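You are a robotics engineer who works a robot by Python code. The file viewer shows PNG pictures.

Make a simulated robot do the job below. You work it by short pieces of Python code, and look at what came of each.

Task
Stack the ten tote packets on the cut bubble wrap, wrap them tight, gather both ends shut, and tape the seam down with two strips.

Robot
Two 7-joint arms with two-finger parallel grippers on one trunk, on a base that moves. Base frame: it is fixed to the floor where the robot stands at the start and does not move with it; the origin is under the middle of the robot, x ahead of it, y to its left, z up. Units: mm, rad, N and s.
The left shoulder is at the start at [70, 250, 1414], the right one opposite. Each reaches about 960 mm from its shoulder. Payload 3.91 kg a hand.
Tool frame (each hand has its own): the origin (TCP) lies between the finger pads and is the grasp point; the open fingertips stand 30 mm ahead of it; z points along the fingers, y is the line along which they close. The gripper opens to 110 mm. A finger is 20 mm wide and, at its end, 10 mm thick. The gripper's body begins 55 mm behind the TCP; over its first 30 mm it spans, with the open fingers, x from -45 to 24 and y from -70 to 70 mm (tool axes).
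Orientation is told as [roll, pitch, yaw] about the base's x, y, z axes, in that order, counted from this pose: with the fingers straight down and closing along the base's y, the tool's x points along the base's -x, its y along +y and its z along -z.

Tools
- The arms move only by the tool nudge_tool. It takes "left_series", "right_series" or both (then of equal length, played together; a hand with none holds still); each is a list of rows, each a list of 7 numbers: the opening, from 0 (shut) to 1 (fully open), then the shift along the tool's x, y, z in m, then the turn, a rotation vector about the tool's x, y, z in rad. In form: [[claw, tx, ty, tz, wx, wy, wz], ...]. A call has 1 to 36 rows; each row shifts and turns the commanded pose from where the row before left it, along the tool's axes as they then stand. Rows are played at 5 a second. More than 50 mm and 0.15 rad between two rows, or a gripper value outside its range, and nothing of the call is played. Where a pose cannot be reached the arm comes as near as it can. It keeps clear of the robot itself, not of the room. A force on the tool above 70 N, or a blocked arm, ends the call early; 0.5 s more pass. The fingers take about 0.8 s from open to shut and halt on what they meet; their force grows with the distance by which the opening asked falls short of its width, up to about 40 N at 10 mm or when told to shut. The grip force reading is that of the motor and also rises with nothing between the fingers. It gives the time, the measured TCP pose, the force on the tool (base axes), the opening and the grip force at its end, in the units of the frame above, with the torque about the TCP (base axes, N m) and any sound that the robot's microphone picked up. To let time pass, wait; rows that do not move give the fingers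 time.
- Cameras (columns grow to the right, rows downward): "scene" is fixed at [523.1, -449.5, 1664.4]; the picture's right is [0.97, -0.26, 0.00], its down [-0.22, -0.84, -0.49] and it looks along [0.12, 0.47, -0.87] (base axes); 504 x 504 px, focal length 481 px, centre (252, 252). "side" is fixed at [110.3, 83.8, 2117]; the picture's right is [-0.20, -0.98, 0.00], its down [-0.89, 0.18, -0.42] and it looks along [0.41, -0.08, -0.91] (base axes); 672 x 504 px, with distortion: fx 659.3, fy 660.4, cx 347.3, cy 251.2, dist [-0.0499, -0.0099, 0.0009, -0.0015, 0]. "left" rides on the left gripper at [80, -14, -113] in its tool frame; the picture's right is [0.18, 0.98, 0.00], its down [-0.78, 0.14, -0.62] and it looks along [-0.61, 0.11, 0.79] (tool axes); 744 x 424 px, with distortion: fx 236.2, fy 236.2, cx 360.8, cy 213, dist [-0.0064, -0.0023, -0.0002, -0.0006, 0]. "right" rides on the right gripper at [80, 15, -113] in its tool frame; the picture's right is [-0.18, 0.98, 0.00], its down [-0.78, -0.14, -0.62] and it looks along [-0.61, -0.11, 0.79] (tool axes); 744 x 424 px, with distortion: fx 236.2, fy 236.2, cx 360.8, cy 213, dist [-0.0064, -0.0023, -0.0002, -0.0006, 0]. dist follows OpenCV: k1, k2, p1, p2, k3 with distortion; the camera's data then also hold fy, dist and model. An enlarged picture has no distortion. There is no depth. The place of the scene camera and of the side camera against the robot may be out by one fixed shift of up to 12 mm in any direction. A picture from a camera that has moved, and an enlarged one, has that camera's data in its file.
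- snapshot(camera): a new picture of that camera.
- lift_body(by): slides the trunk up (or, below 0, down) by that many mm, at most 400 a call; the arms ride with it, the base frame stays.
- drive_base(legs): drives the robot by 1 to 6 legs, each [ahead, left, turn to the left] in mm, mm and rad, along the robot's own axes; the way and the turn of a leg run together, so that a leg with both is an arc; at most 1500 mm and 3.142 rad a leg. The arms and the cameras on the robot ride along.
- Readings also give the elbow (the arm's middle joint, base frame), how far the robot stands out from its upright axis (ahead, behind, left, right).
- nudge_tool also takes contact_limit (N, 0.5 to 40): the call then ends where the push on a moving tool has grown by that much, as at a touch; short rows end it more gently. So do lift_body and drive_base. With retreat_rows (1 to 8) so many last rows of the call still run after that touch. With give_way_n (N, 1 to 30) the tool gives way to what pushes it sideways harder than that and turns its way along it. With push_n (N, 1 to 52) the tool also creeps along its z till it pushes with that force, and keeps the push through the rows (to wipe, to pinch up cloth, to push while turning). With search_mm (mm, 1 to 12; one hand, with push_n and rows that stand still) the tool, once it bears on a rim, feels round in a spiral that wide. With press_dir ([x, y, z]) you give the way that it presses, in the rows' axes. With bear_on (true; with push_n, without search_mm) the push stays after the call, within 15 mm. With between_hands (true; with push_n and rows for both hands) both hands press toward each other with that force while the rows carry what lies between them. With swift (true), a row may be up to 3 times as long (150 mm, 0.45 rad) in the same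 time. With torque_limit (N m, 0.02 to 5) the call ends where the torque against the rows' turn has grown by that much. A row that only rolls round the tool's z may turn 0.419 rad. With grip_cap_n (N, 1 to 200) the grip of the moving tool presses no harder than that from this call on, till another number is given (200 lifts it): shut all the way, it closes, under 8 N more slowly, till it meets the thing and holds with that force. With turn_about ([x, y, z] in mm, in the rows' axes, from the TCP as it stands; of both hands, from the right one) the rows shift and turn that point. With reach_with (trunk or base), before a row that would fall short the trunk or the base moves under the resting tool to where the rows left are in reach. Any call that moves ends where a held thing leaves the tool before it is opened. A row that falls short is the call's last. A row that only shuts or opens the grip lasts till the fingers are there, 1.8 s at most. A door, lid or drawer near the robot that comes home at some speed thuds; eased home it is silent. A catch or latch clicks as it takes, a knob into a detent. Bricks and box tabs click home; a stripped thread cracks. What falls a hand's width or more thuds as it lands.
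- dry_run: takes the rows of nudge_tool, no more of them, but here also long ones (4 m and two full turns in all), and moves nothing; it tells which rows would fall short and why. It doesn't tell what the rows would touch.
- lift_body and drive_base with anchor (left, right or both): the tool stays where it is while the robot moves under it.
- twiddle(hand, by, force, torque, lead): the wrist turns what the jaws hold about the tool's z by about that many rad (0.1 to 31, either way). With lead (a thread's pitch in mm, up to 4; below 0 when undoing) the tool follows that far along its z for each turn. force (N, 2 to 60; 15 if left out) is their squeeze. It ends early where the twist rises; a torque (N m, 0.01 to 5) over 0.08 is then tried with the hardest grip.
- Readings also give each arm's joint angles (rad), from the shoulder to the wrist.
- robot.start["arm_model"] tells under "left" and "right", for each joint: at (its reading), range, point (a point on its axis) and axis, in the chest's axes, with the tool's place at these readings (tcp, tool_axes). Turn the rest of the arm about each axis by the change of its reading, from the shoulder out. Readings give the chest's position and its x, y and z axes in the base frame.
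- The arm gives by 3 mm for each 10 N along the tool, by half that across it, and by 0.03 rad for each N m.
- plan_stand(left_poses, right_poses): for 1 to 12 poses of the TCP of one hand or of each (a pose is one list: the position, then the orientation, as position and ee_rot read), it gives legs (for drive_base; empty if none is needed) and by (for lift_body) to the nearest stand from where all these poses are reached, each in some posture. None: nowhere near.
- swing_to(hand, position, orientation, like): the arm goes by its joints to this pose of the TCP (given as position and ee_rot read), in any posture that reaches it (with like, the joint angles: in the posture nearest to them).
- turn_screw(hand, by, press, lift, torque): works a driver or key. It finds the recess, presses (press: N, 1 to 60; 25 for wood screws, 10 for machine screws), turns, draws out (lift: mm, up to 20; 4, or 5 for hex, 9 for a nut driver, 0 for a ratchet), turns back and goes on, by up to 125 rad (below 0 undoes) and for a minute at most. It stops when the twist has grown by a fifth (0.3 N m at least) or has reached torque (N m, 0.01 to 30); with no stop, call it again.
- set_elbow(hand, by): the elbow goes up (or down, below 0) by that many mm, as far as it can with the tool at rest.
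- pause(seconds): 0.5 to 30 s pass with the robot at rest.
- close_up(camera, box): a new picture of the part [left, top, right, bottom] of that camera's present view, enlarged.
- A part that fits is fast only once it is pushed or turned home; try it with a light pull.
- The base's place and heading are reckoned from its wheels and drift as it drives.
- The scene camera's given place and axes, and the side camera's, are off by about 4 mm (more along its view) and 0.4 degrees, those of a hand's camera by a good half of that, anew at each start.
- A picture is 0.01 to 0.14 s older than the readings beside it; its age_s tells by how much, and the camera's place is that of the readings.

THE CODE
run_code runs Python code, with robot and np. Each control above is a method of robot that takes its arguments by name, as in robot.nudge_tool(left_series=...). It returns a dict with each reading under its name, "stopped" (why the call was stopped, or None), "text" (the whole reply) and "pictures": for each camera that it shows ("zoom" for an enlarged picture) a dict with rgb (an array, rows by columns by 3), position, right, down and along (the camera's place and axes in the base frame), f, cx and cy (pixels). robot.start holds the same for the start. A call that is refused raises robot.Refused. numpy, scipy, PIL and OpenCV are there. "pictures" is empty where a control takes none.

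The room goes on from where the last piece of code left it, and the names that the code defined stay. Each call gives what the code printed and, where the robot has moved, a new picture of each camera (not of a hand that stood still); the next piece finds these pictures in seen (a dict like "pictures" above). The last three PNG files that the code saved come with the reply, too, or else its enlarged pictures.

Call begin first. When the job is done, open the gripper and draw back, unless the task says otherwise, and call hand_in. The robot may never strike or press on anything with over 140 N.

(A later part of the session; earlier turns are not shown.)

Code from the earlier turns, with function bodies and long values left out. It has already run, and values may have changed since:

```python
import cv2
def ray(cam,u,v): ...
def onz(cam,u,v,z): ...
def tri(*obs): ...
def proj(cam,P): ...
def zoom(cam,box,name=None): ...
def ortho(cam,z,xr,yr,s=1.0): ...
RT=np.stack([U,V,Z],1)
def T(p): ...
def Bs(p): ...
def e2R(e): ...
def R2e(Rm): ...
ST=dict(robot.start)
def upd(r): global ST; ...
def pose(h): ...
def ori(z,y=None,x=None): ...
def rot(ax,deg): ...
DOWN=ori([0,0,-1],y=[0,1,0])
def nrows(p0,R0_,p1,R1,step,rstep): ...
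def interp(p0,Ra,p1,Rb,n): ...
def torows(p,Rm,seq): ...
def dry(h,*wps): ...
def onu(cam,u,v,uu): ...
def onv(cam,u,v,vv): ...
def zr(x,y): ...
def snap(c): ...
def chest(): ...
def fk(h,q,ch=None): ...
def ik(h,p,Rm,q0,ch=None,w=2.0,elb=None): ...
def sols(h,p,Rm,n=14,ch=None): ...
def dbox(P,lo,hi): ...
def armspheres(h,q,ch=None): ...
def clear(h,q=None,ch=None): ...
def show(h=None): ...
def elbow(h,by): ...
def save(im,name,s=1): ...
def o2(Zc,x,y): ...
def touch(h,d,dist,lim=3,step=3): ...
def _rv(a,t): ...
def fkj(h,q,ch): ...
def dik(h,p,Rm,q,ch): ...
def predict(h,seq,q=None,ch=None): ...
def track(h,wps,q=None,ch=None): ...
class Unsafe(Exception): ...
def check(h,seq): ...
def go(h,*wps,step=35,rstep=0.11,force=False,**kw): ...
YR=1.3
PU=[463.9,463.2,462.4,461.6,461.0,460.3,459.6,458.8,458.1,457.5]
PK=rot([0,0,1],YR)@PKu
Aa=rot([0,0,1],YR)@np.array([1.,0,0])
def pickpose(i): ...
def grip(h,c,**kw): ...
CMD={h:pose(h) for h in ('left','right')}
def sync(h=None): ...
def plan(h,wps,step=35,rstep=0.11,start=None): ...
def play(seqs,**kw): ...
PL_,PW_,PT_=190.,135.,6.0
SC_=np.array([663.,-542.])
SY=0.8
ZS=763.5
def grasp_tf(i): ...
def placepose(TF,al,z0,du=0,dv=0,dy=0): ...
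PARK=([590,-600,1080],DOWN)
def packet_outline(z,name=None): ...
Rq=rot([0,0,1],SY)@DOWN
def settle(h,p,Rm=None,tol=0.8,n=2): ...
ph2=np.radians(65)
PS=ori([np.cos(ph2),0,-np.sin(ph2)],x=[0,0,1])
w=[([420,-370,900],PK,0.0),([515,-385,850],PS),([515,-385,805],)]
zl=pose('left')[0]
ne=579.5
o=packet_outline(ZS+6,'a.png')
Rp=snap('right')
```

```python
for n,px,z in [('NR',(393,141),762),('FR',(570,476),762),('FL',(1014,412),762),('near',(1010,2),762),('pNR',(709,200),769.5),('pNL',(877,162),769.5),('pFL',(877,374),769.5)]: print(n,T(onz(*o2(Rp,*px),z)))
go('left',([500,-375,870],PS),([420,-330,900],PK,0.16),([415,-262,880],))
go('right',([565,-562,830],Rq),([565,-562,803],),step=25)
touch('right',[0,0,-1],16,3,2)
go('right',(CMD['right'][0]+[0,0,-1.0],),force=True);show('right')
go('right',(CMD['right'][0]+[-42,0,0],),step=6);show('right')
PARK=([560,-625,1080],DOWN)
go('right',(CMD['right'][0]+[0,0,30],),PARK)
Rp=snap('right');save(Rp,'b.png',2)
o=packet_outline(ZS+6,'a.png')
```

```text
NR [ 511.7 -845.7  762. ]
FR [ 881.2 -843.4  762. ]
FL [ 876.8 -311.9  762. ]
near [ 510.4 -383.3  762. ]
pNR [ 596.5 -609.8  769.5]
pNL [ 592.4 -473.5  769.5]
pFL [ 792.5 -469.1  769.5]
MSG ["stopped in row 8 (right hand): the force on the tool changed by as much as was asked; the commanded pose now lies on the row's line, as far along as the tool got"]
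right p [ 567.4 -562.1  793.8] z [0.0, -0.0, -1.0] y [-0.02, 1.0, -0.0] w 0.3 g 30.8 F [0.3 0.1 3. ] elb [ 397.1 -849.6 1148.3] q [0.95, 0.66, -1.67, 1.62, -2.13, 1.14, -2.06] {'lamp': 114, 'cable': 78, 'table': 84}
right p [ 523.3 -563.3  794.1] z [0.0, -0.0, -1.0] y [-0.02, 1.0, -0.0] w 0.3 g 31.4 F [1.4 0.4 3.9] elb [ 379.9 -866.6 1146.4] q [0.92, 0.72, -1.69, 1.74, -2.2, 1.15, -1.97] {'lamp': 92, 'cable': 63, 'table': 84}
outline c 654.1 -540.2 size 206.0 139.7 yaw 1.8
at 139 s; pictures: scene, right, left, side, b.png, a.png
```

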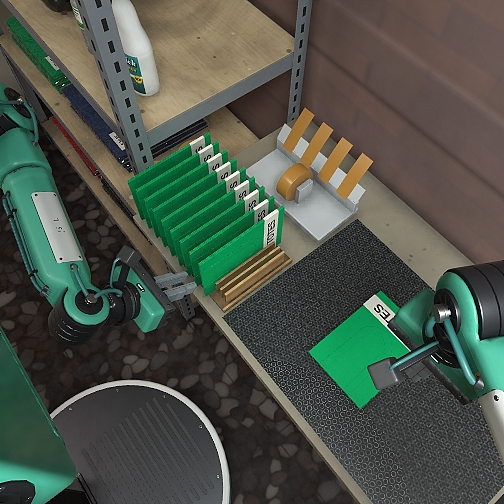

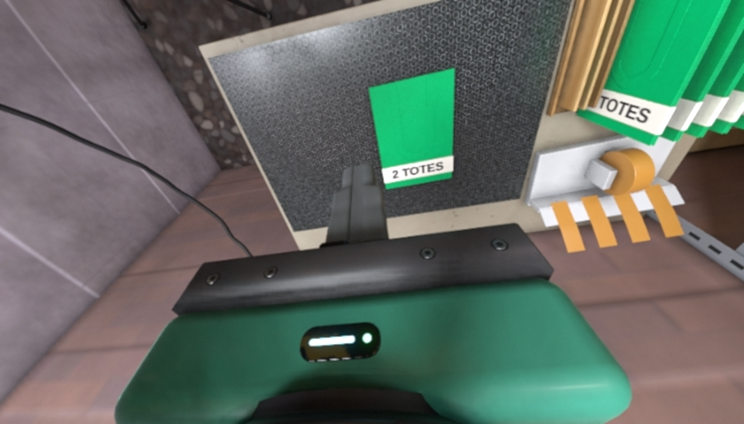

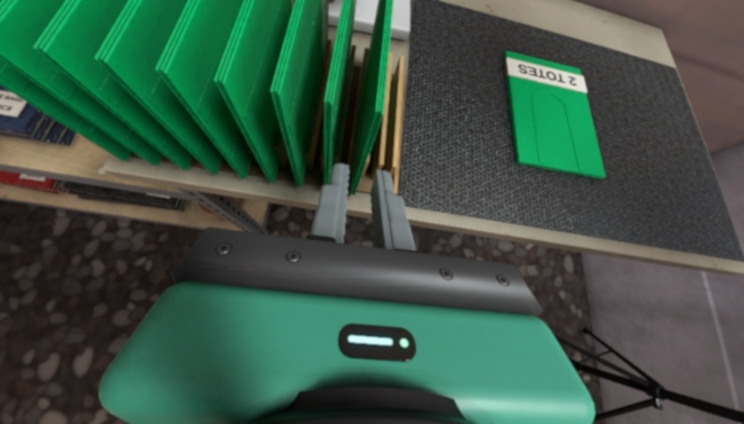

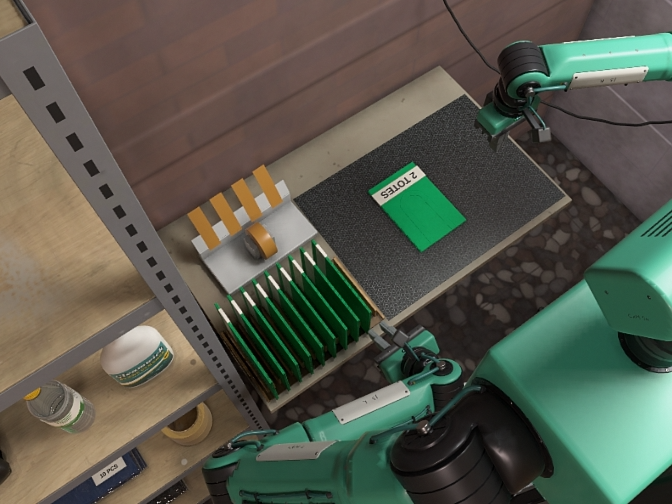

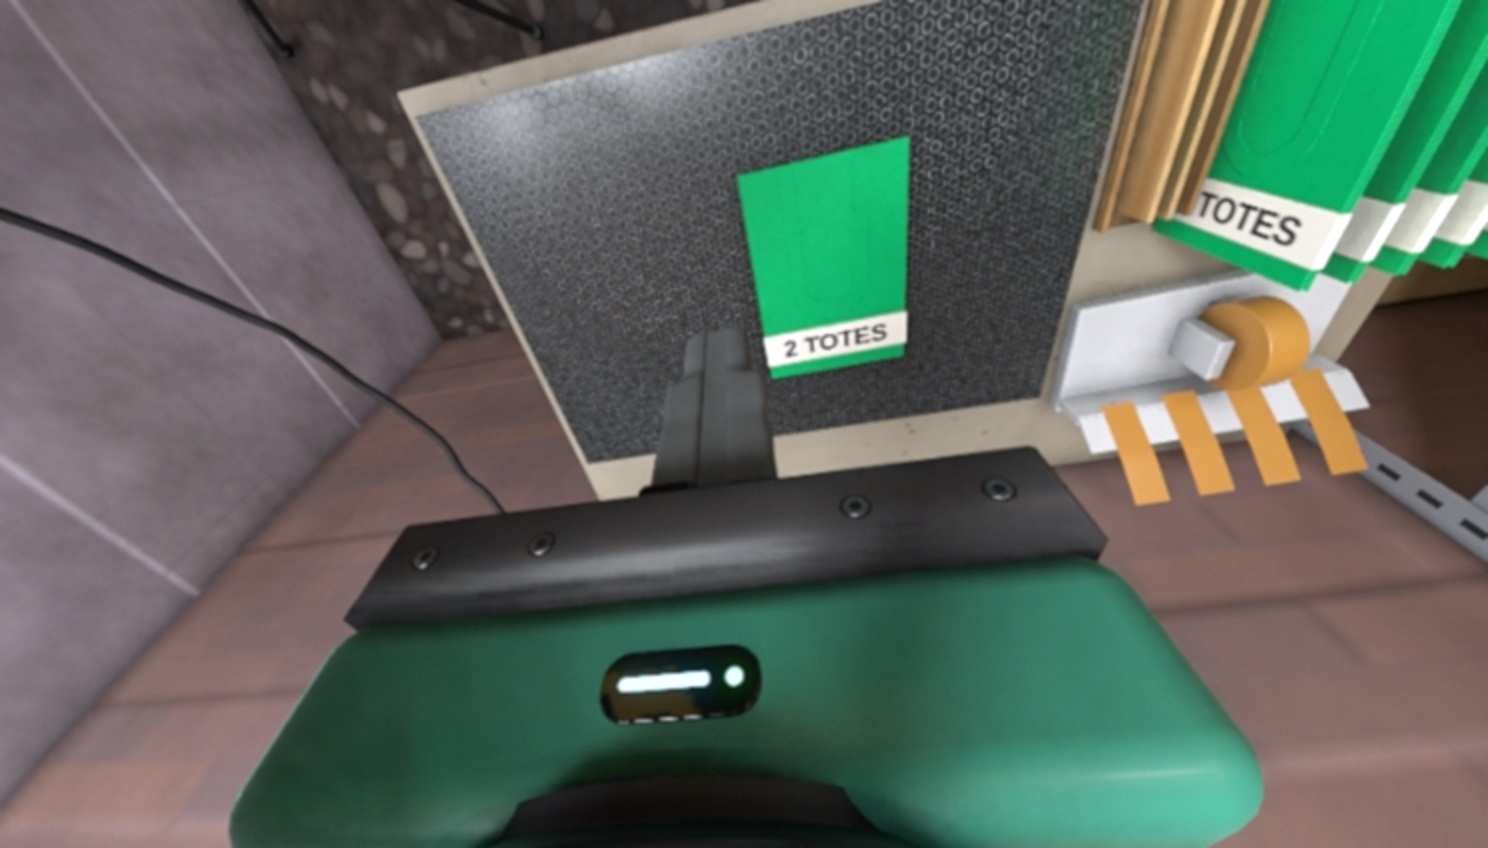

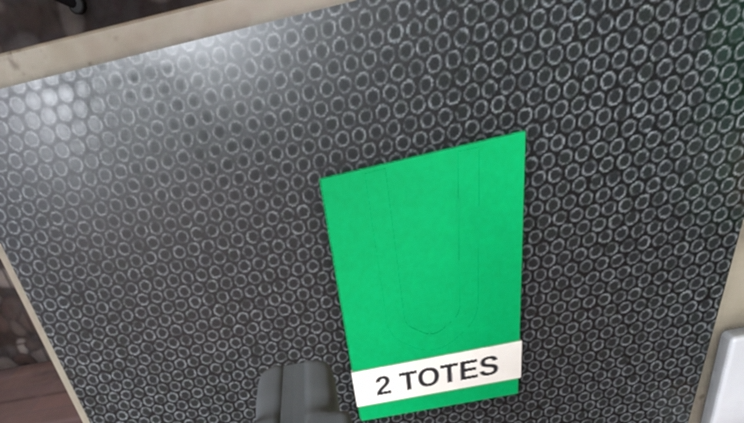

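```python
SC_=np.array([650.5,-540.5]);SY=1.5;HL=100.
def packet_outline(z,name=None):
    Zc=zoom('right',[320,30,520,215])
    im=Zc['rgb'].astype(int);r_,g_,b_=im[...,0],im[...,1],im[...,2]
    m=((g_>r_+50)&(g_>b_+15)&(g_>90))
    m=cv2.morphologyEx(m.astype(np.uint8),cv2.MORPH_OPEN,np.ones((3,3),np.uint8))
    ys,xs=np.nonzero(m);hull=np.stack([xs,ys],1)[::5]
    o=np.array(Zc['position']);D=np.outer((hull[:,0]-Zc['cx'])/Zc['f'],Zc['right'])+np.outer((hull[:,1]-Zc['cy'])/Zc['f'],Zc['down'])+Zc['along']
    P=((o+D*((z-o[2])/D[:,2])[:,None])@RT)[:,:2]
    P=P[(np.abs(P[:,0]-SC_[0])<135)&(np.abs(P[:,1]-SC_[1])<100)].astype(np.float32)
    (cu,cv_),(a,b),an=cv2.minAreaRect(P)
    if a<b: a,b,an=b,a,an+90
    an=(an+90)%180-90
    print('outline u %.1f..%.1f v %.1f..%.1f yaw %.1f'%(cu-a/2,cu+a/2,cv_-b/2,cv_+b/2,an))
    if name: save(Zc,name)
    return cu,cv_,a,b,an
packet_outline(ZS+6)
def placepose(TF,al,z0,du=0,dv=0,dy=0):
    Rz=rot([0,0,1],SY+dy);Rp=Rz@rot([0,1,0],al)@rot([1,0,0],-90)
    e=np.array([SC_[0]+du,SC_[1]+dv,z0])+Rz@np.array([HL,0,0])
    c=e-Rp@np.array([HL,PT_/2,0])
    return c+Rp@TF[0],Rp@TF[1]
def keep_elbow(maxu=365):
    e=T(ST['left_elbow'])
    if e[0]>maxu and e[2]>1030: elbow('left',-45)
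def pick(i):
    g=pickpose(i)
    go('left',(g-Aa*52,PK,0.16));keep_elbow(335)
    go('left',(g-Aa*36,PK,0.16,2));settle('left',g-Aa*36,PK,1.2,1)
    r=go('left',(g,),step=9,contact_limit=5)
    if r['stopped']: raise Exception('contact on insert')
    grip('left',0)
    gp,gR=pose('left');print('grip w',ST['left_width'],'F',T(ST['left_force']),'err',gp-g)
    if not 4<ST['left_width']<9: raise Exception('bad grip')
    Rp0=rot([0,0,1],YR);c=np.array([PU[i],gp[1],835.5])+Aa*HL
    TF=(Rp0.T@(gp-c),Rp0.T@gR)
    go('left',(g+[0,0,12],None,None,2),(g+[0,0,62],),step=20)
    return TF
def carry(i,TF,z0,al,du=0,dv=0,dy=0):
    p=CMD['left'][0]
    go('left',([455,-370,935],),([490,-450,925+z0-ZS],rot([1,0,0],-50)@PK),placepose(TF,al,z0+30,du,dv,dy),placepose(TF,al,z0+7,du,dv,dy)+(None,3))
    pp,pR=placepose(TF,al,z0+6,du,dv,dy);settle('left',pp,pR,1.0,1)
    pp=CMD['left'][0]+[0,0,-5]
    go('left',(pp,pR),step=3)
    return pp,pR
def release(pp,pR,w=0.9,ang=22,back=38):
    go('left',(pp,pR,w,7))
    tip=pp+pR[:,2]*30-pR[:,1]*(w*55+3)
    ax=rot([0,0,1],SY)@np.array([0,1.,0]);fw=rot([0,0,1],SY)@np.array([1.,0,0])
    seq=[]
    for k in range(1,6):
        Q=rot(ax,ang*k/5);seq.append((tip+Q@(pp-tip)-fw*5*k/5,Q@pR,w))
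    p,Q,_=seq[-1]
    for k in (0.45,1): seq.append((p-fw*back*k,Q,w))
    check('left',seq);play({'left':seq})
TF=pick(1);pp,pR=carry(1,TF,ZS+6.5,23);show('left')
release(pp,pR);show('left')
go('left',(CMD['left'][0]+[-35,25,20],))
packet_outline(ZS+12,'a.png');zoom('scene',[290,270,460,420],'b.png')
```

```text
outline u 551.6..749.7 v -608.4..-471.9 yaw 1.6
grip w 6.1 F [ 0.  -0.4  0.1] err [0.3 0.5 0.2]
left p [ 568.6 -508.9  850.4] z [0.77, -0.56, -0.32] y [0.39, 0.01, 0.92] w 6.1 g 39.9 F [ 0.  -0.4 -0.3] elb [281.  -63.8 970.9] q [0.37, 0.18, -1.27, 1.52, -0.76, -0.61, -0.04] {'table': 39}
left p [ 549.2 -510.3  846.5] z [0.59, -0.56, -0.58] y [0.71, 0.03, 0.7] w 99.5 g 0.1 F [ 0.1 -0.4  0.1] elb [329.2 -47.3 996.6] q [0.51, 0.22, -1.37, 1.61, -0.14, -0.76, -0.17] {'shelf': 111, 'table': 67}
outline u 552.4..751.1 v -609.7..-472.4 yaw 1.0
at 157 s; pictures: scene, left, side, a.png, b.png
```

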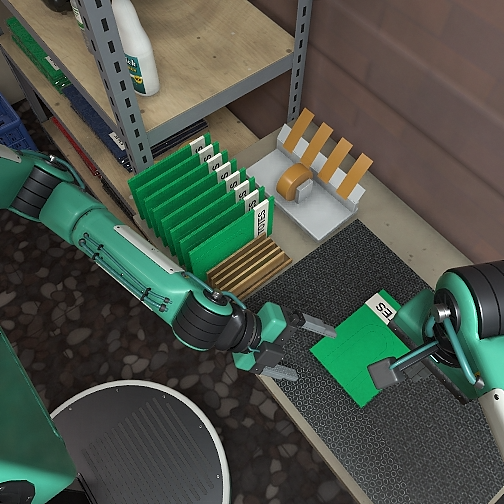

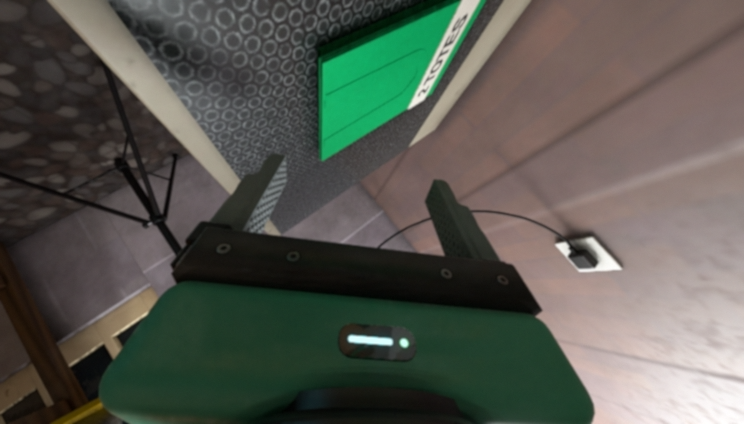

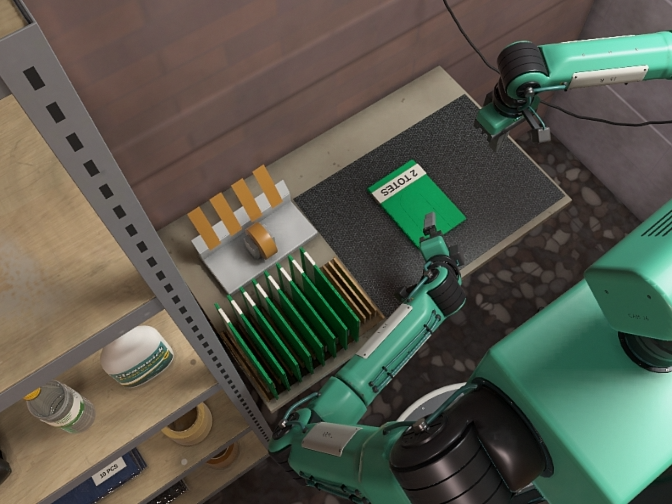

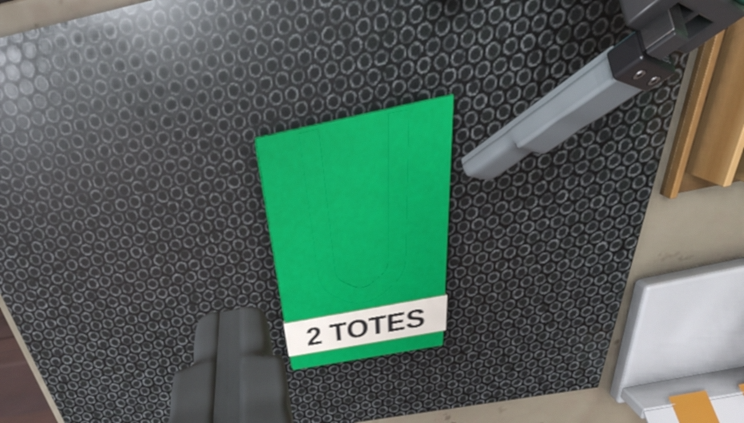

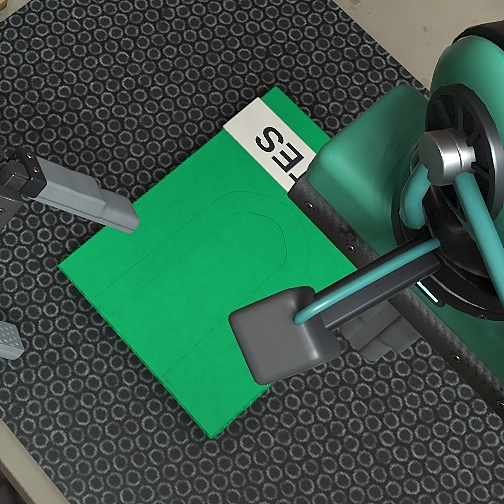

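```python
def cycle(i,pt=6.1):
    go('left',([430,-370,900],rot([1,0,0],-40)@PK,0.3))
    TF=pick(i);z0=ZS+pt*i+0.4
    pp,pR=carry(i,TF,z0,22.5)
    print('F at set',T(ST['left_force']))
    release(pp,pR)
    go('left',(CMD['left'][0]+[-35,25,20],))
    return packet_outline(z0+6,'a.png')
for i in (2,3,4):
    o=cycle(i);show('left')
    if abs(o[0]-SC_[0])>6 or abs(o[1]-SC_[1])>6: break
zoom('left',[260,0,520,180],'b.png')
```

```text
grip w 6.3 F [-0.3 -0.6  0. ] err [-0.  -0.4 -0.1]
F at set [-0.3 -0.3 -1.1]
outline u 550.1..749.1 v -609.9..-471.7 yaw 1.5
left p [ 512.7 -482.9  871. ] z [0.61, -0.56, -0.57] y [0.7, 0.03, 0.72] w 99.1 g 0.1 F [ 0.7  0.8 -0.2] elb [ 321.8  -15.  1001.7] q [0.5, 0.31, -1.42, 1.79, -0.19, -0.85, -0.11] {'shelf': 110, 'table': 92}
grip w 6.1 F [-0.7  0.6  0. ] err [ 1.3 -0.6  0.5]
F at set [-0.5 -0.2 -0.4]
outline u 549.1..750.5 v -609.8..-472.2 yaw 1.6
left p [ 514.2 -483.5  879.7] z [0.6, -0.56, -0.58] y [0.71, 0.03, 0.71] w 99.4 g 0.0 F [ 0.7  0.1 -0.6] elb [ 333.4  -12.1 1007.4] q [0.53, 0.32, -1.44, 1.81, -0.16, -0.88, -0.1] {'shelf': 99, 'table': 101}
grip w 6.5 F [0.  0.1 0.4] err [ 1.   0.5 -0.2]
F at set [ 0.8 -0.2 -0.5]
outline u 547.6..755.4 v -609.7..-468.6 yaw 1.2
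left p [ 517.1 -488.9  883.1] z [0.6, -0.55, -0.58] y [0.7, 0.02, 0.71] w 99.2 g 0.0 F [ 0.3  0.5 -1. ] elb [ 348.   -14.  1016.2] q [0.57, 0.31, -1.47, 1.81, -0.16, -0.9, -0.07] {'shelf': 85, 'table': 104}
at 225 s; pictures: scene, left, side, a.png, b.png
```

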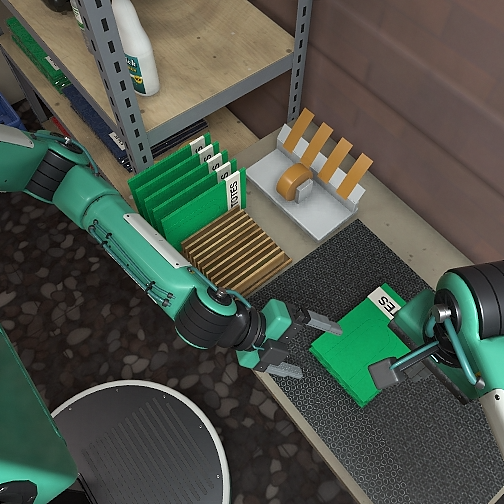

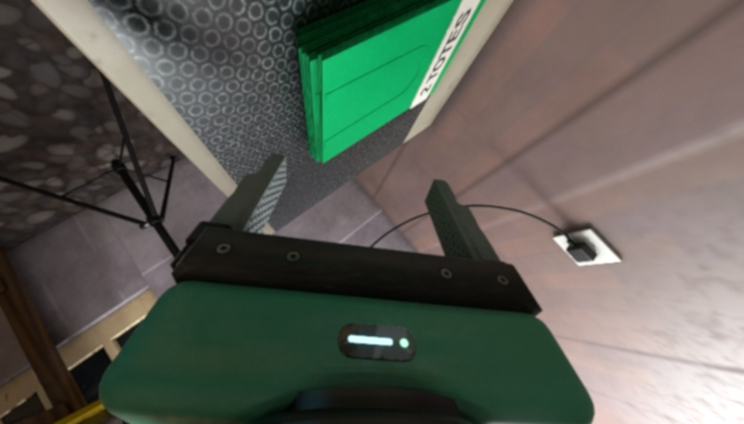

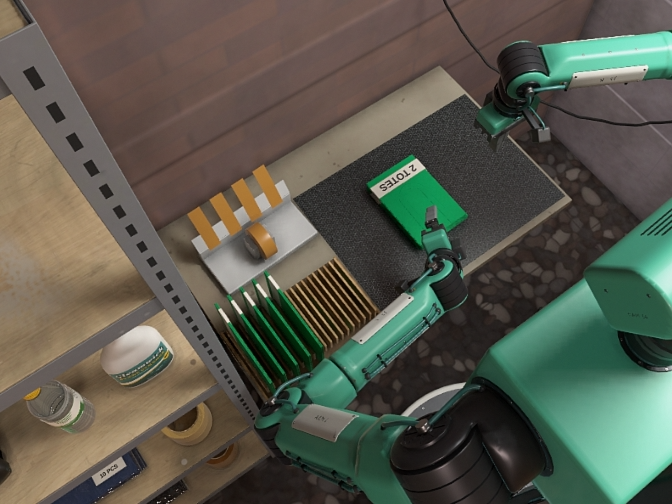

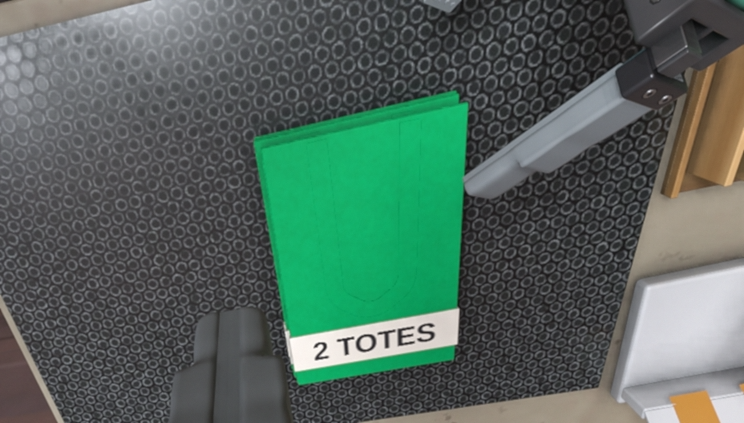

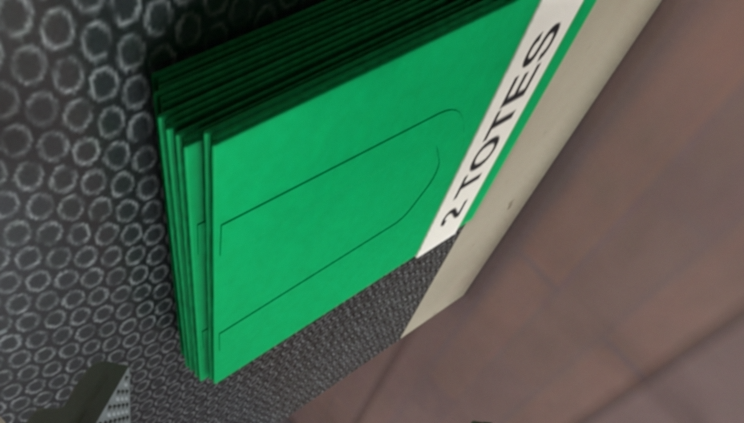

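```python
go('left',([430,-370,900],rot([1,0,0],-40)@PK,0.3))
Rq=rot([0,0,1],SY)@DOWN
go('right',([700,-560,900],Rq),([785,-537.5,850],),([785,-537.5,806],),step=30);show('right')
go('right',([760.5,-538,806],),step=5);show('right')
go('right',([775,-538,810],),([775,-538,850],),([650,-540,850],),([650,-540,834],),step=25)
touch('right',[0,0,-1],25,2,2);show('right')
go('right',(CMD['right'][0]+[0,0,30],),PARK)
packet_outline(ZS+30.5,'a.png')
```

```text
right p [ 787.6 -539.1  807.2] z [-0.0, -0.0, -1.0] y [-0.03, 1.0, -0.0] w 0.3 g 30.8 F [0.5 0.1 0.5] elb [ 481.6 -686.9 1153.7] q [1.08, 0.22, -1.54, 0.69, -1.83, 1.15, -2.65] {'table': 97, 'wall': 112}
right p [ 759.6 -538.2  804.3] z [0.0, -0.0, -1.0] y [-0.03, 1.0, -0.0] w 0.3 g 30.4 F [-0.5  0.6  0.8] elb [ 472.9 -721.1 1152. ] q [1.07, 0.3, -1.56, 0.87, -1.87, 1.15, -2.54] {'table': 95}
MSG ["stopped in row 5 (right hand): the force on the tool changed by as much as was asked; the commanded pose now lies on the row's line, as far along as the tool got"]
right p [ 649.7 -541.7  828.5] z [-0.0, -0.0, -1.0] y [-0.03, 1.0, -0.0] w 0.3 g 30.7 F [ 0.6 -0.2  0. ] elb [ 435.9 -807.9 1165.5] q [1.05, 0.55, -1.63, 1.42, -1.99, 1.2, -2.2] {'table': 117}
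outline u 544.5..748.9 v -608.2..-467.4 yaw 1.5
at 241 s; pictures: scene, right, left, side, a.png
```

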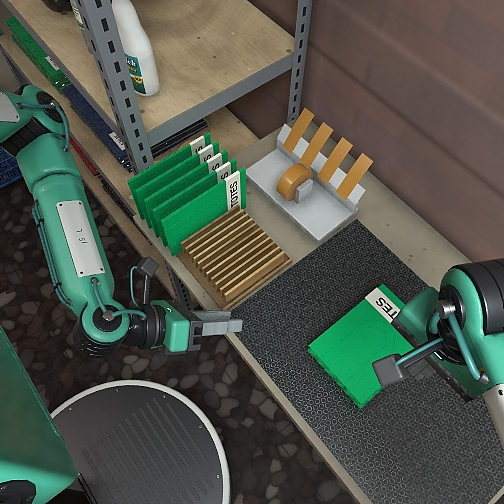

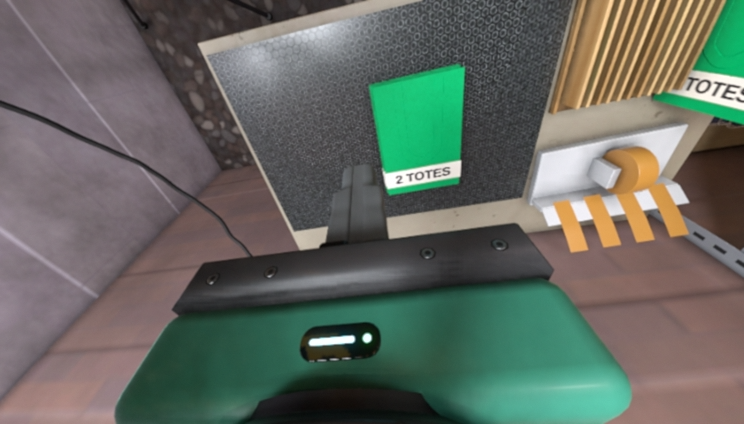

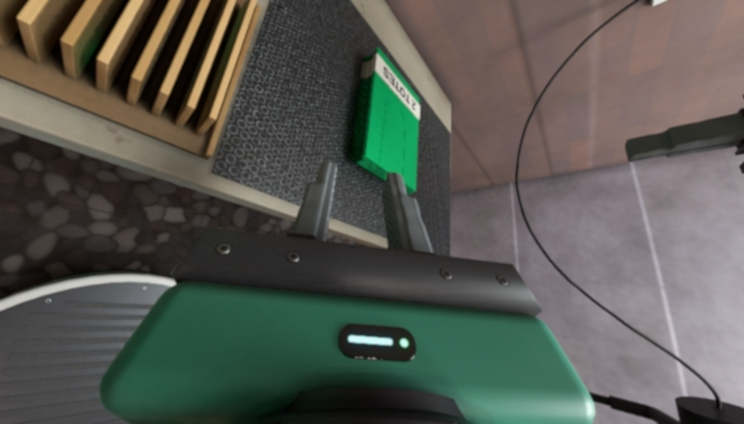

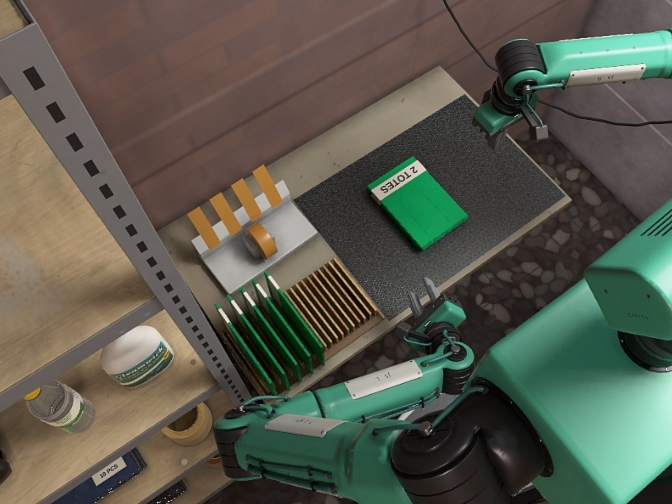

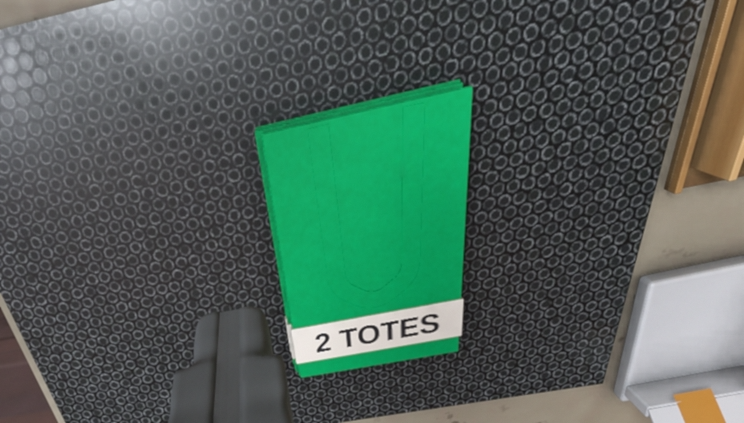

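```python
PT_=7.0
SC_=np.array([650.0,-540.5])
for i in (5,6,7):
    o=cycle(i,7.0);show('left')
    if abs(o[0]-SC_[0])>7 or abs(o[1]-SC_[1])>7: break
zoom('left',[260,0,520,180],'b.png')
```

```text
grip w 6.3 F [ 0.  -0.4  0.5] err [-0.4  0.7 -1. ]
F at set [-0.8  0.  -0.8]
outline u 543.0..744.6 v -610.1..-472.7 yaw 1.6
left p [ 511.6 -486.9  895.8] z [0.6, -0.56, -0.57] y [0.7, 0.03, 0.71] w 99.3 g 0.0 F [ 0.2 -0.4 -0.6] elb [ 352.   -11.8 1017.8] q [0.59, 0.32, -1.49, 1.84, -0.16, -0.92, -0.05] {'shelf': 82, 'table': 116}
grip w 6.4 F [-1.  -0.2  1.4] err [ 0.9  0.7 -1. ]
Traceback (most recent call last):
  File "code41", line 5, in cycle
    pp,pR=carry(i,TF,z0,22.5)
          ~~~~~^^^^^^^^^^^^^^
  File "code40", line 42, in carry
    go('left',([455,-370,935],),([490,-450,925+z0-ZS],rot([1,0,0],-50)@PK),placepose(TF,al,z0+30,du,dv,dy),placepose(TF,al,z0+7,du,dv,dy)+(None,3))
    ~~^^^^^^^^^^^^^^^^^^^^^^^^^^^^^^^^^^^^^^^^^^^^^^^^^^^^^^^^^^^^^^^^^^^^^^^^^^^^^^^^^^^^^^^^^^^^^^^^^^^^^^^^^^^^^^^^^^^^^^^^^^^^^^^^^^^^^^^^^^^^^
  File "code31", line 47, in go
    if not force: check(h,s)
                  ~~~~~^^^^^
  File "code31", line 44, in check
    if bad or em>4: raise Unsafe(f'{h} {bad} err {em:.1f} q {np.round(q,2).tolist()}')
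                    ^^^^^^^^^^^^^^^^^^^^^^^^^^^^^^^^^^^^^^^^^^^^^^^^^^^^^^^^^^^^^^^^^^
Unsafe: left {'shelf': 8} err 0.1 q [0.55, 0.23, -1.47, 1.61, -0.65, -0.78, 0.06]
at 272 s; pictures: scene, left, side, a.png
```

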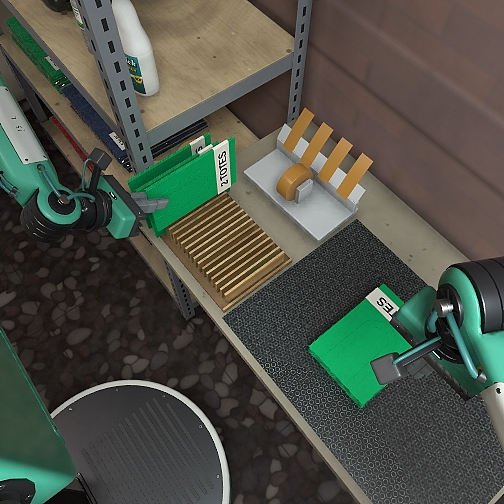

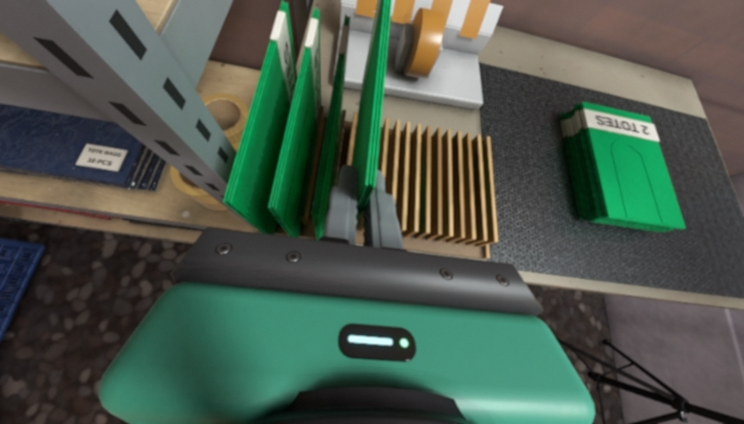

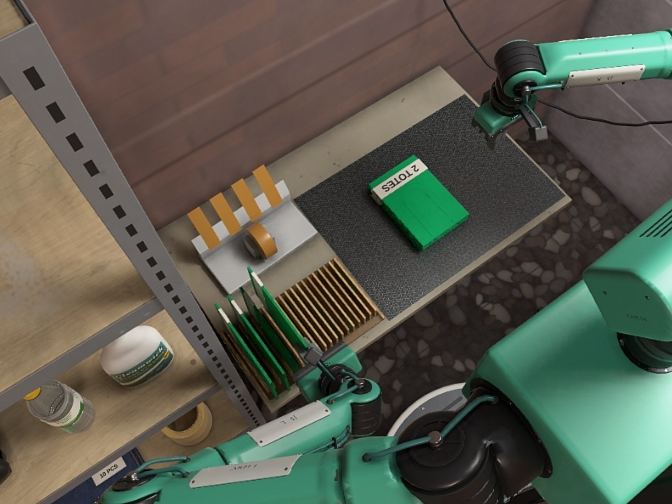

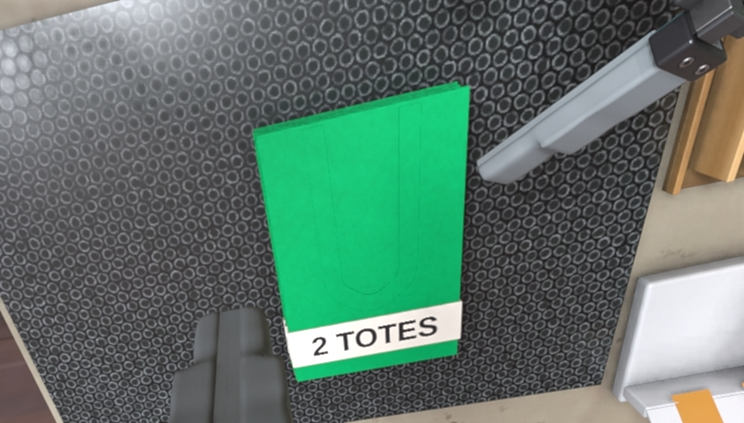

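```python
show('left')
def elbow(h,by):
    r=upd(robot.set_elbow(hand=h,by=by))
    if r['stopped']: print('STOP',r['stopped'])
    return r
def carry(i,TF,z0,al,du=0,dv=0,dy=0):
    go('left',([440,-270,932],))
    e=T(ST['left_elbow'])
    if e[0]>335: elbow('left',1040-e[2])
    go('left',([450,-370,935],),([490,-450,935+(z0-ZS)*0.6],rot([1,0,0],-50)@PK),placepose(TF,al,z0+30,du,dv,dy),placepose(TF,al,z0+7,du,dv,dy)+(None,3))
    pp,pR=placepose(TF,al,z0+6,du,dv,dy);settle('left',pp,pR,1.0,1)
    pp=CMD['left'][0]+[0,0,-5]
    go('left',(pp,pR),step=3)
    return pp,pR
TF=(np.array([-96.1,0,31.5]),rot([0,0,1],YR).T@PK)
z0=ZS+7*6+0.4
pp,pR=carry(6,TF,z0,22.5,du=2);release(pp,pR);go('left',(CMD['left'][0]+[-35,25,20],));packet_outline(z0+6,'a.png');show('left')
SC_=np.array([652.0,-540.5])
o=cycle(7,7.0);show('left')
zoom('left',[260,0,520,180],'b.png')
```

```text
left p [ 463.9 -117.5  930.4] z [0.82, 0.02, -0.57] y [0.02, -1.0, -0.0] w 6.4 g 40.1 F [-0.6 -0.8 -0.6] elb [ 320.3  207.2 1203.7] q [0.99, 1.0, -2.12, 2.32, -0.43, -1.42, -1.17] {'shelf': 98}
outline u 544.1..755.0 v -610.3..-473.8 yaw 1.4
left p [ 514.  -488.4  902.4] z [0.61, -0.56, -0.57] y [0.7, 0.03, 0.72] w 99.6 g 0.0 F [0.6 0.3 0. ] elb [268.7 -38.3 971.8] q [0.32, 0.25, -1.18, 1.85, -0.12, -0.89, -0.42] {}
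grip w 6.0 F [ 0.2 -0.6 -0.4] err [-1.6 -0.4 -0.9]
F at set [ 0.5  0.3 -0.2]
outline u 542.6..749.8 v -610.2..-473.4 yaw 1.6
left p [ 510.5 -489.1  911.5] z [0.6, -0.56, -0.57] y [0.7, 0.02, 0.72] w 99.2 g 0.1 F [-0.   0.4 -0.2] elb [270.4 -35.1 972. ] q [0.34, 0.26, -1.2, 1.88, -0.11, -0.92, -0.41] {}
at 314 s; pictures: scene, left, side, a.png, b.png
```

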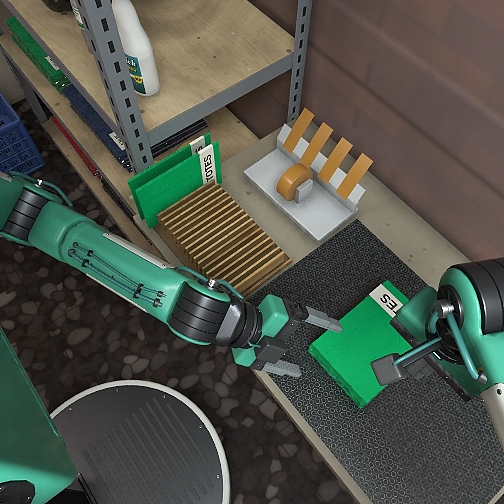

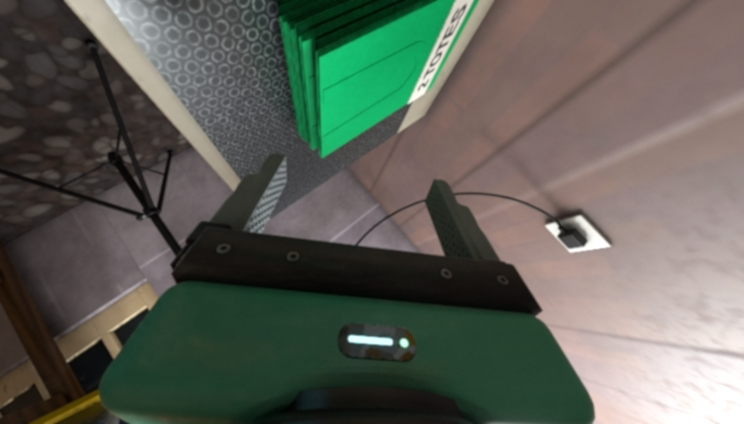

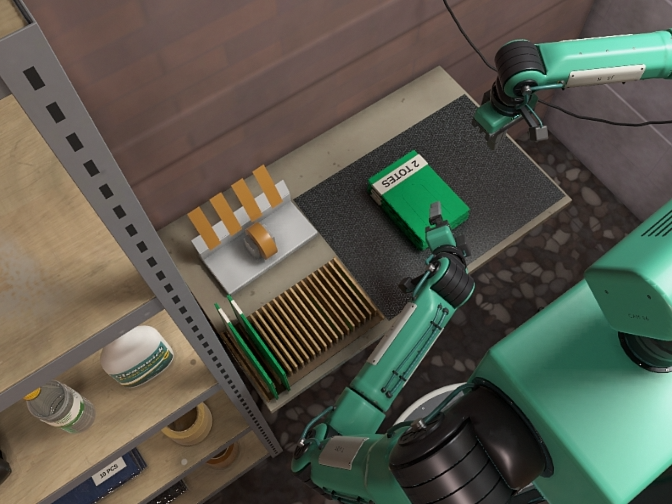

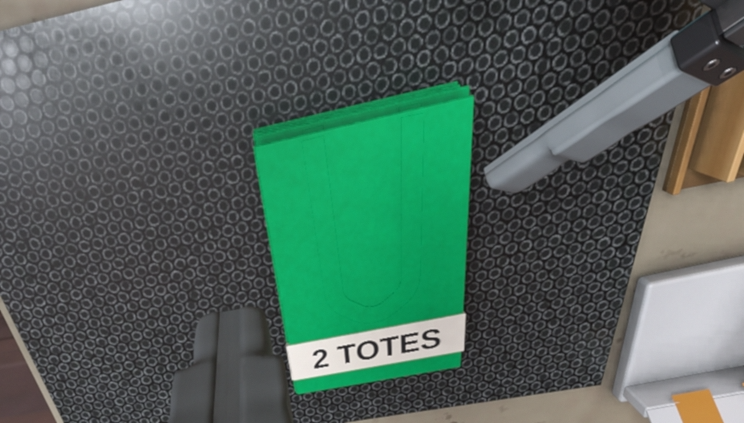

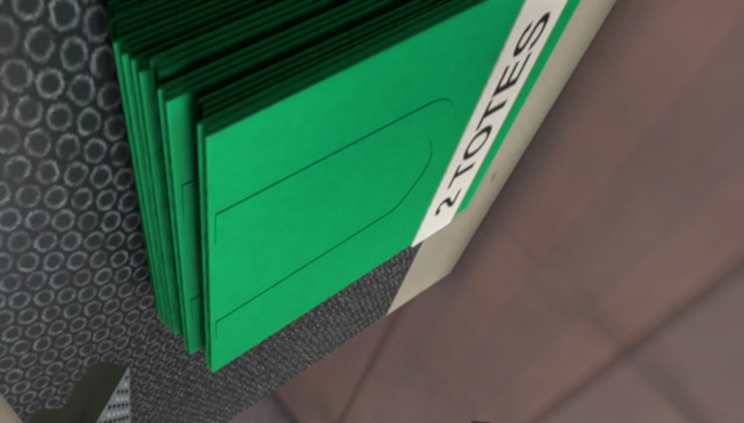

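```python
SC_=np.array([651.0,-540.5])
for i in (8,9):
    o=cycle(i,7.0);show('left')
    if abs(o[0]-SC_[0])>8 or abs(o[1]-SC_[1])>7: break
zoom('left',[240,0,520,180],'b.png')
```

```text
grip w 6.2 F [ 0.5 -0.  -0.3] err [ 0.1 -0.6  0.1]
F at set [-0.3  0.3 -1.1]
outline u 541.0..750.5 v -609.9..-471.6 yaw 1.5
left p [ 515.3 -484.9  917.5] z [0.6, -0.56, -0.57] y [0.7, 0.02, 0.72] w 99.4 g 0.0 F [ 0.5 -0.7  0.3] elb [281.7 -26.9 976.1] q [0.36, 0.27, -1.2, 1.89, -0.09, -0.93, -0.41] {}
grip w 6.3 F [-0.3 -0.6 -0.8] err [-0.3  0.   1.7]
F at set [-0.4  0.1 -0.1]
outline u 540.0..749.8 v -610.2..-472.8 yaw 1.8
left p [ 511.  -486.1  923.5] z [0.6, -0.56, -0.58] y [0.7, 0.02, 0.71] w 99.6 g 0.0 F [ 0.4 -0.6  0.7] elb [276.7 -32.9 975. ] q [0.36, 0.26, -1.2, 1.91, -0.09, -0.96, -0.41] {}
at 365 s; pictures: scene, left, side, a.png, b.png
```

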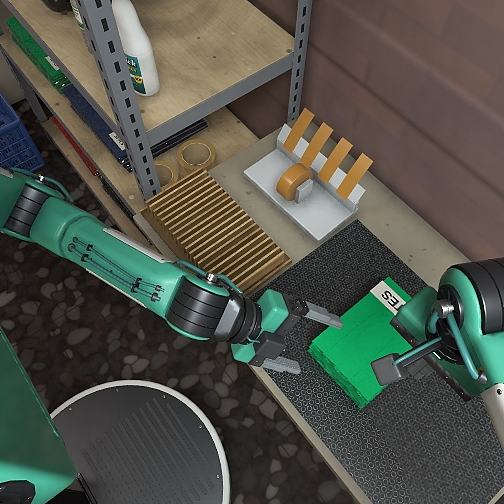

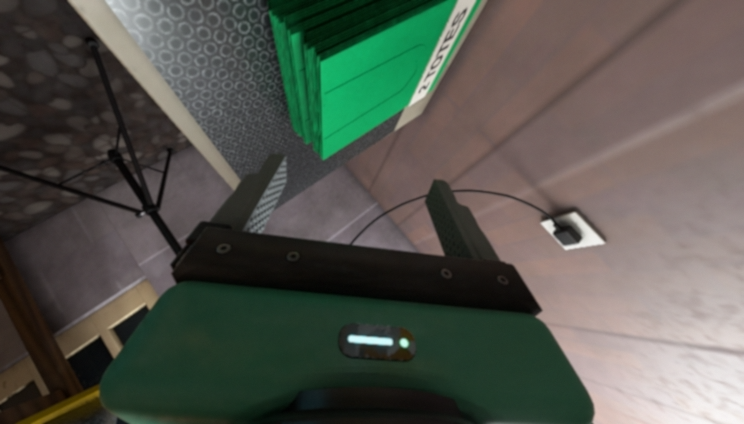

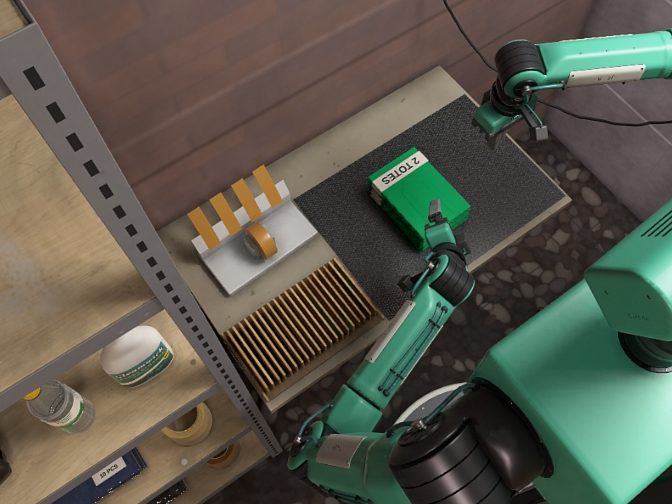

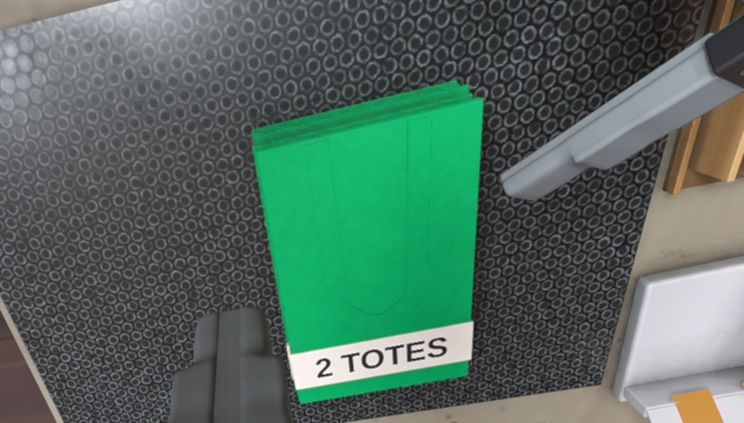

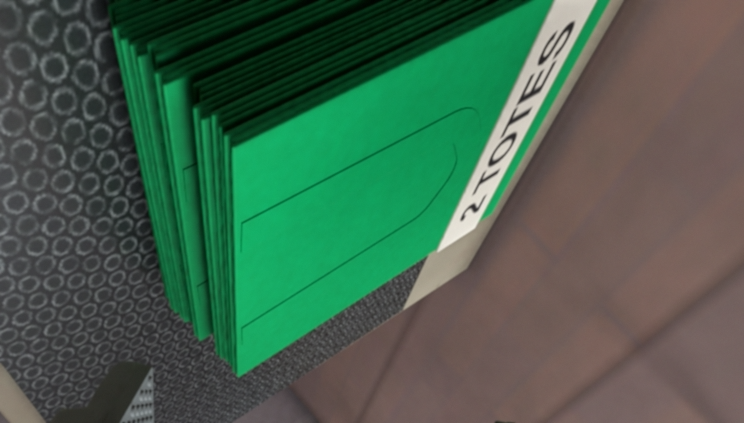

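```python
go('left',([470,-440,930],),([420,-370,930],rot([1,0,0],-40)@PK,0.3),([430,-330,930],PK,0.3))
Rq=rot([0,0,1],SY)@DOWN;fw=rot([0,0,1],SY)@np.array([1.,0,0]);lf=rot([0,0,1],SY)@np.array([0,1.,0])
c=np.array([650,-541,0.])
go('right',(c-fw*130+[0,0,900],Rq,0.8),(c-fw*130+[0,0,803],),step=30);show('right')
go('right',(c-fw*110.5+[0,0,803],),step=4);show('right')
go('right',(c-fw*125+[0,0,803],),(c-fw*125+[0,0,900],),(c+fw*132+[0,0,900],),(c+fw*132+[0,0,803],),step=30);show('right')
go('right',(c+fw*110+[0,0,803],),step=4);show('right')
go('right',(c+fw*125+[0,0,803],),(c+fw*125+[0,0,900],),PARK+(0.0,),step=30)
packet_outline(ZS+70,'a.png');zoom('left',[440,0,744,200],'b.png')
```

```text
right p [ 521.5 -542.8  802.3] z [0.0, -0.0, -1.0] y [-0.03, 1.0, -0.0] w 88.4 g 0.1 F [ 0.1  0.3 -0.6] elb [ 389.8 -856.4 1145. ] q [0.93, 0.68, -1.7, 1.75, -2.2, 1.18, -1.94] {'lamp': 107, 'cable': 72, 'table': 91}
right p [ 538.7 -546.7  801.4] z [0.0, -0.0, -1.0] y [-0.03, 1.0, -0.0] w 88.4 g 0.1 F [0.5 1.  0.8] elb [ 395.8 -851.7 1148. ] q [0.94, 0.67, -1.69, 1.7, -2.17, 1.17, -1.98] {'lamp': 112, 'cable': 76, 'table': 91}
right p [ 781.1 -537.1  799.4] z [0.0, -0.0, -1.0] y [-0.03, 1.0, -0.0] w 88.4 g 0.0 F [ 0.2  0.6 -0.9] elb [ 477.7 -687.8 1152.9] q [1.07, 0.22, -1.55, 0.69, -1.84, 1.14, -2.65] {'table': 90, 'wall': 117}
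right p [ 761.2 -537.   803.5] z [0.0, -0.0, -1.0] y [-0.03, 1.0, -0.0] w 88.4 g 0.0 F [1.4 0.4 0.6] elb [ 471.3 -713.7 1154.1] q [1.06, 0.29, -1.57, 0.84, -1.87, 1.15, -2.55] {'table': 94}
outline u 535.9..744.3 v -610.3..-473.4 yaw 1.9
at 384 s; pictures: scene, right, left, side, a.png, b.png
```

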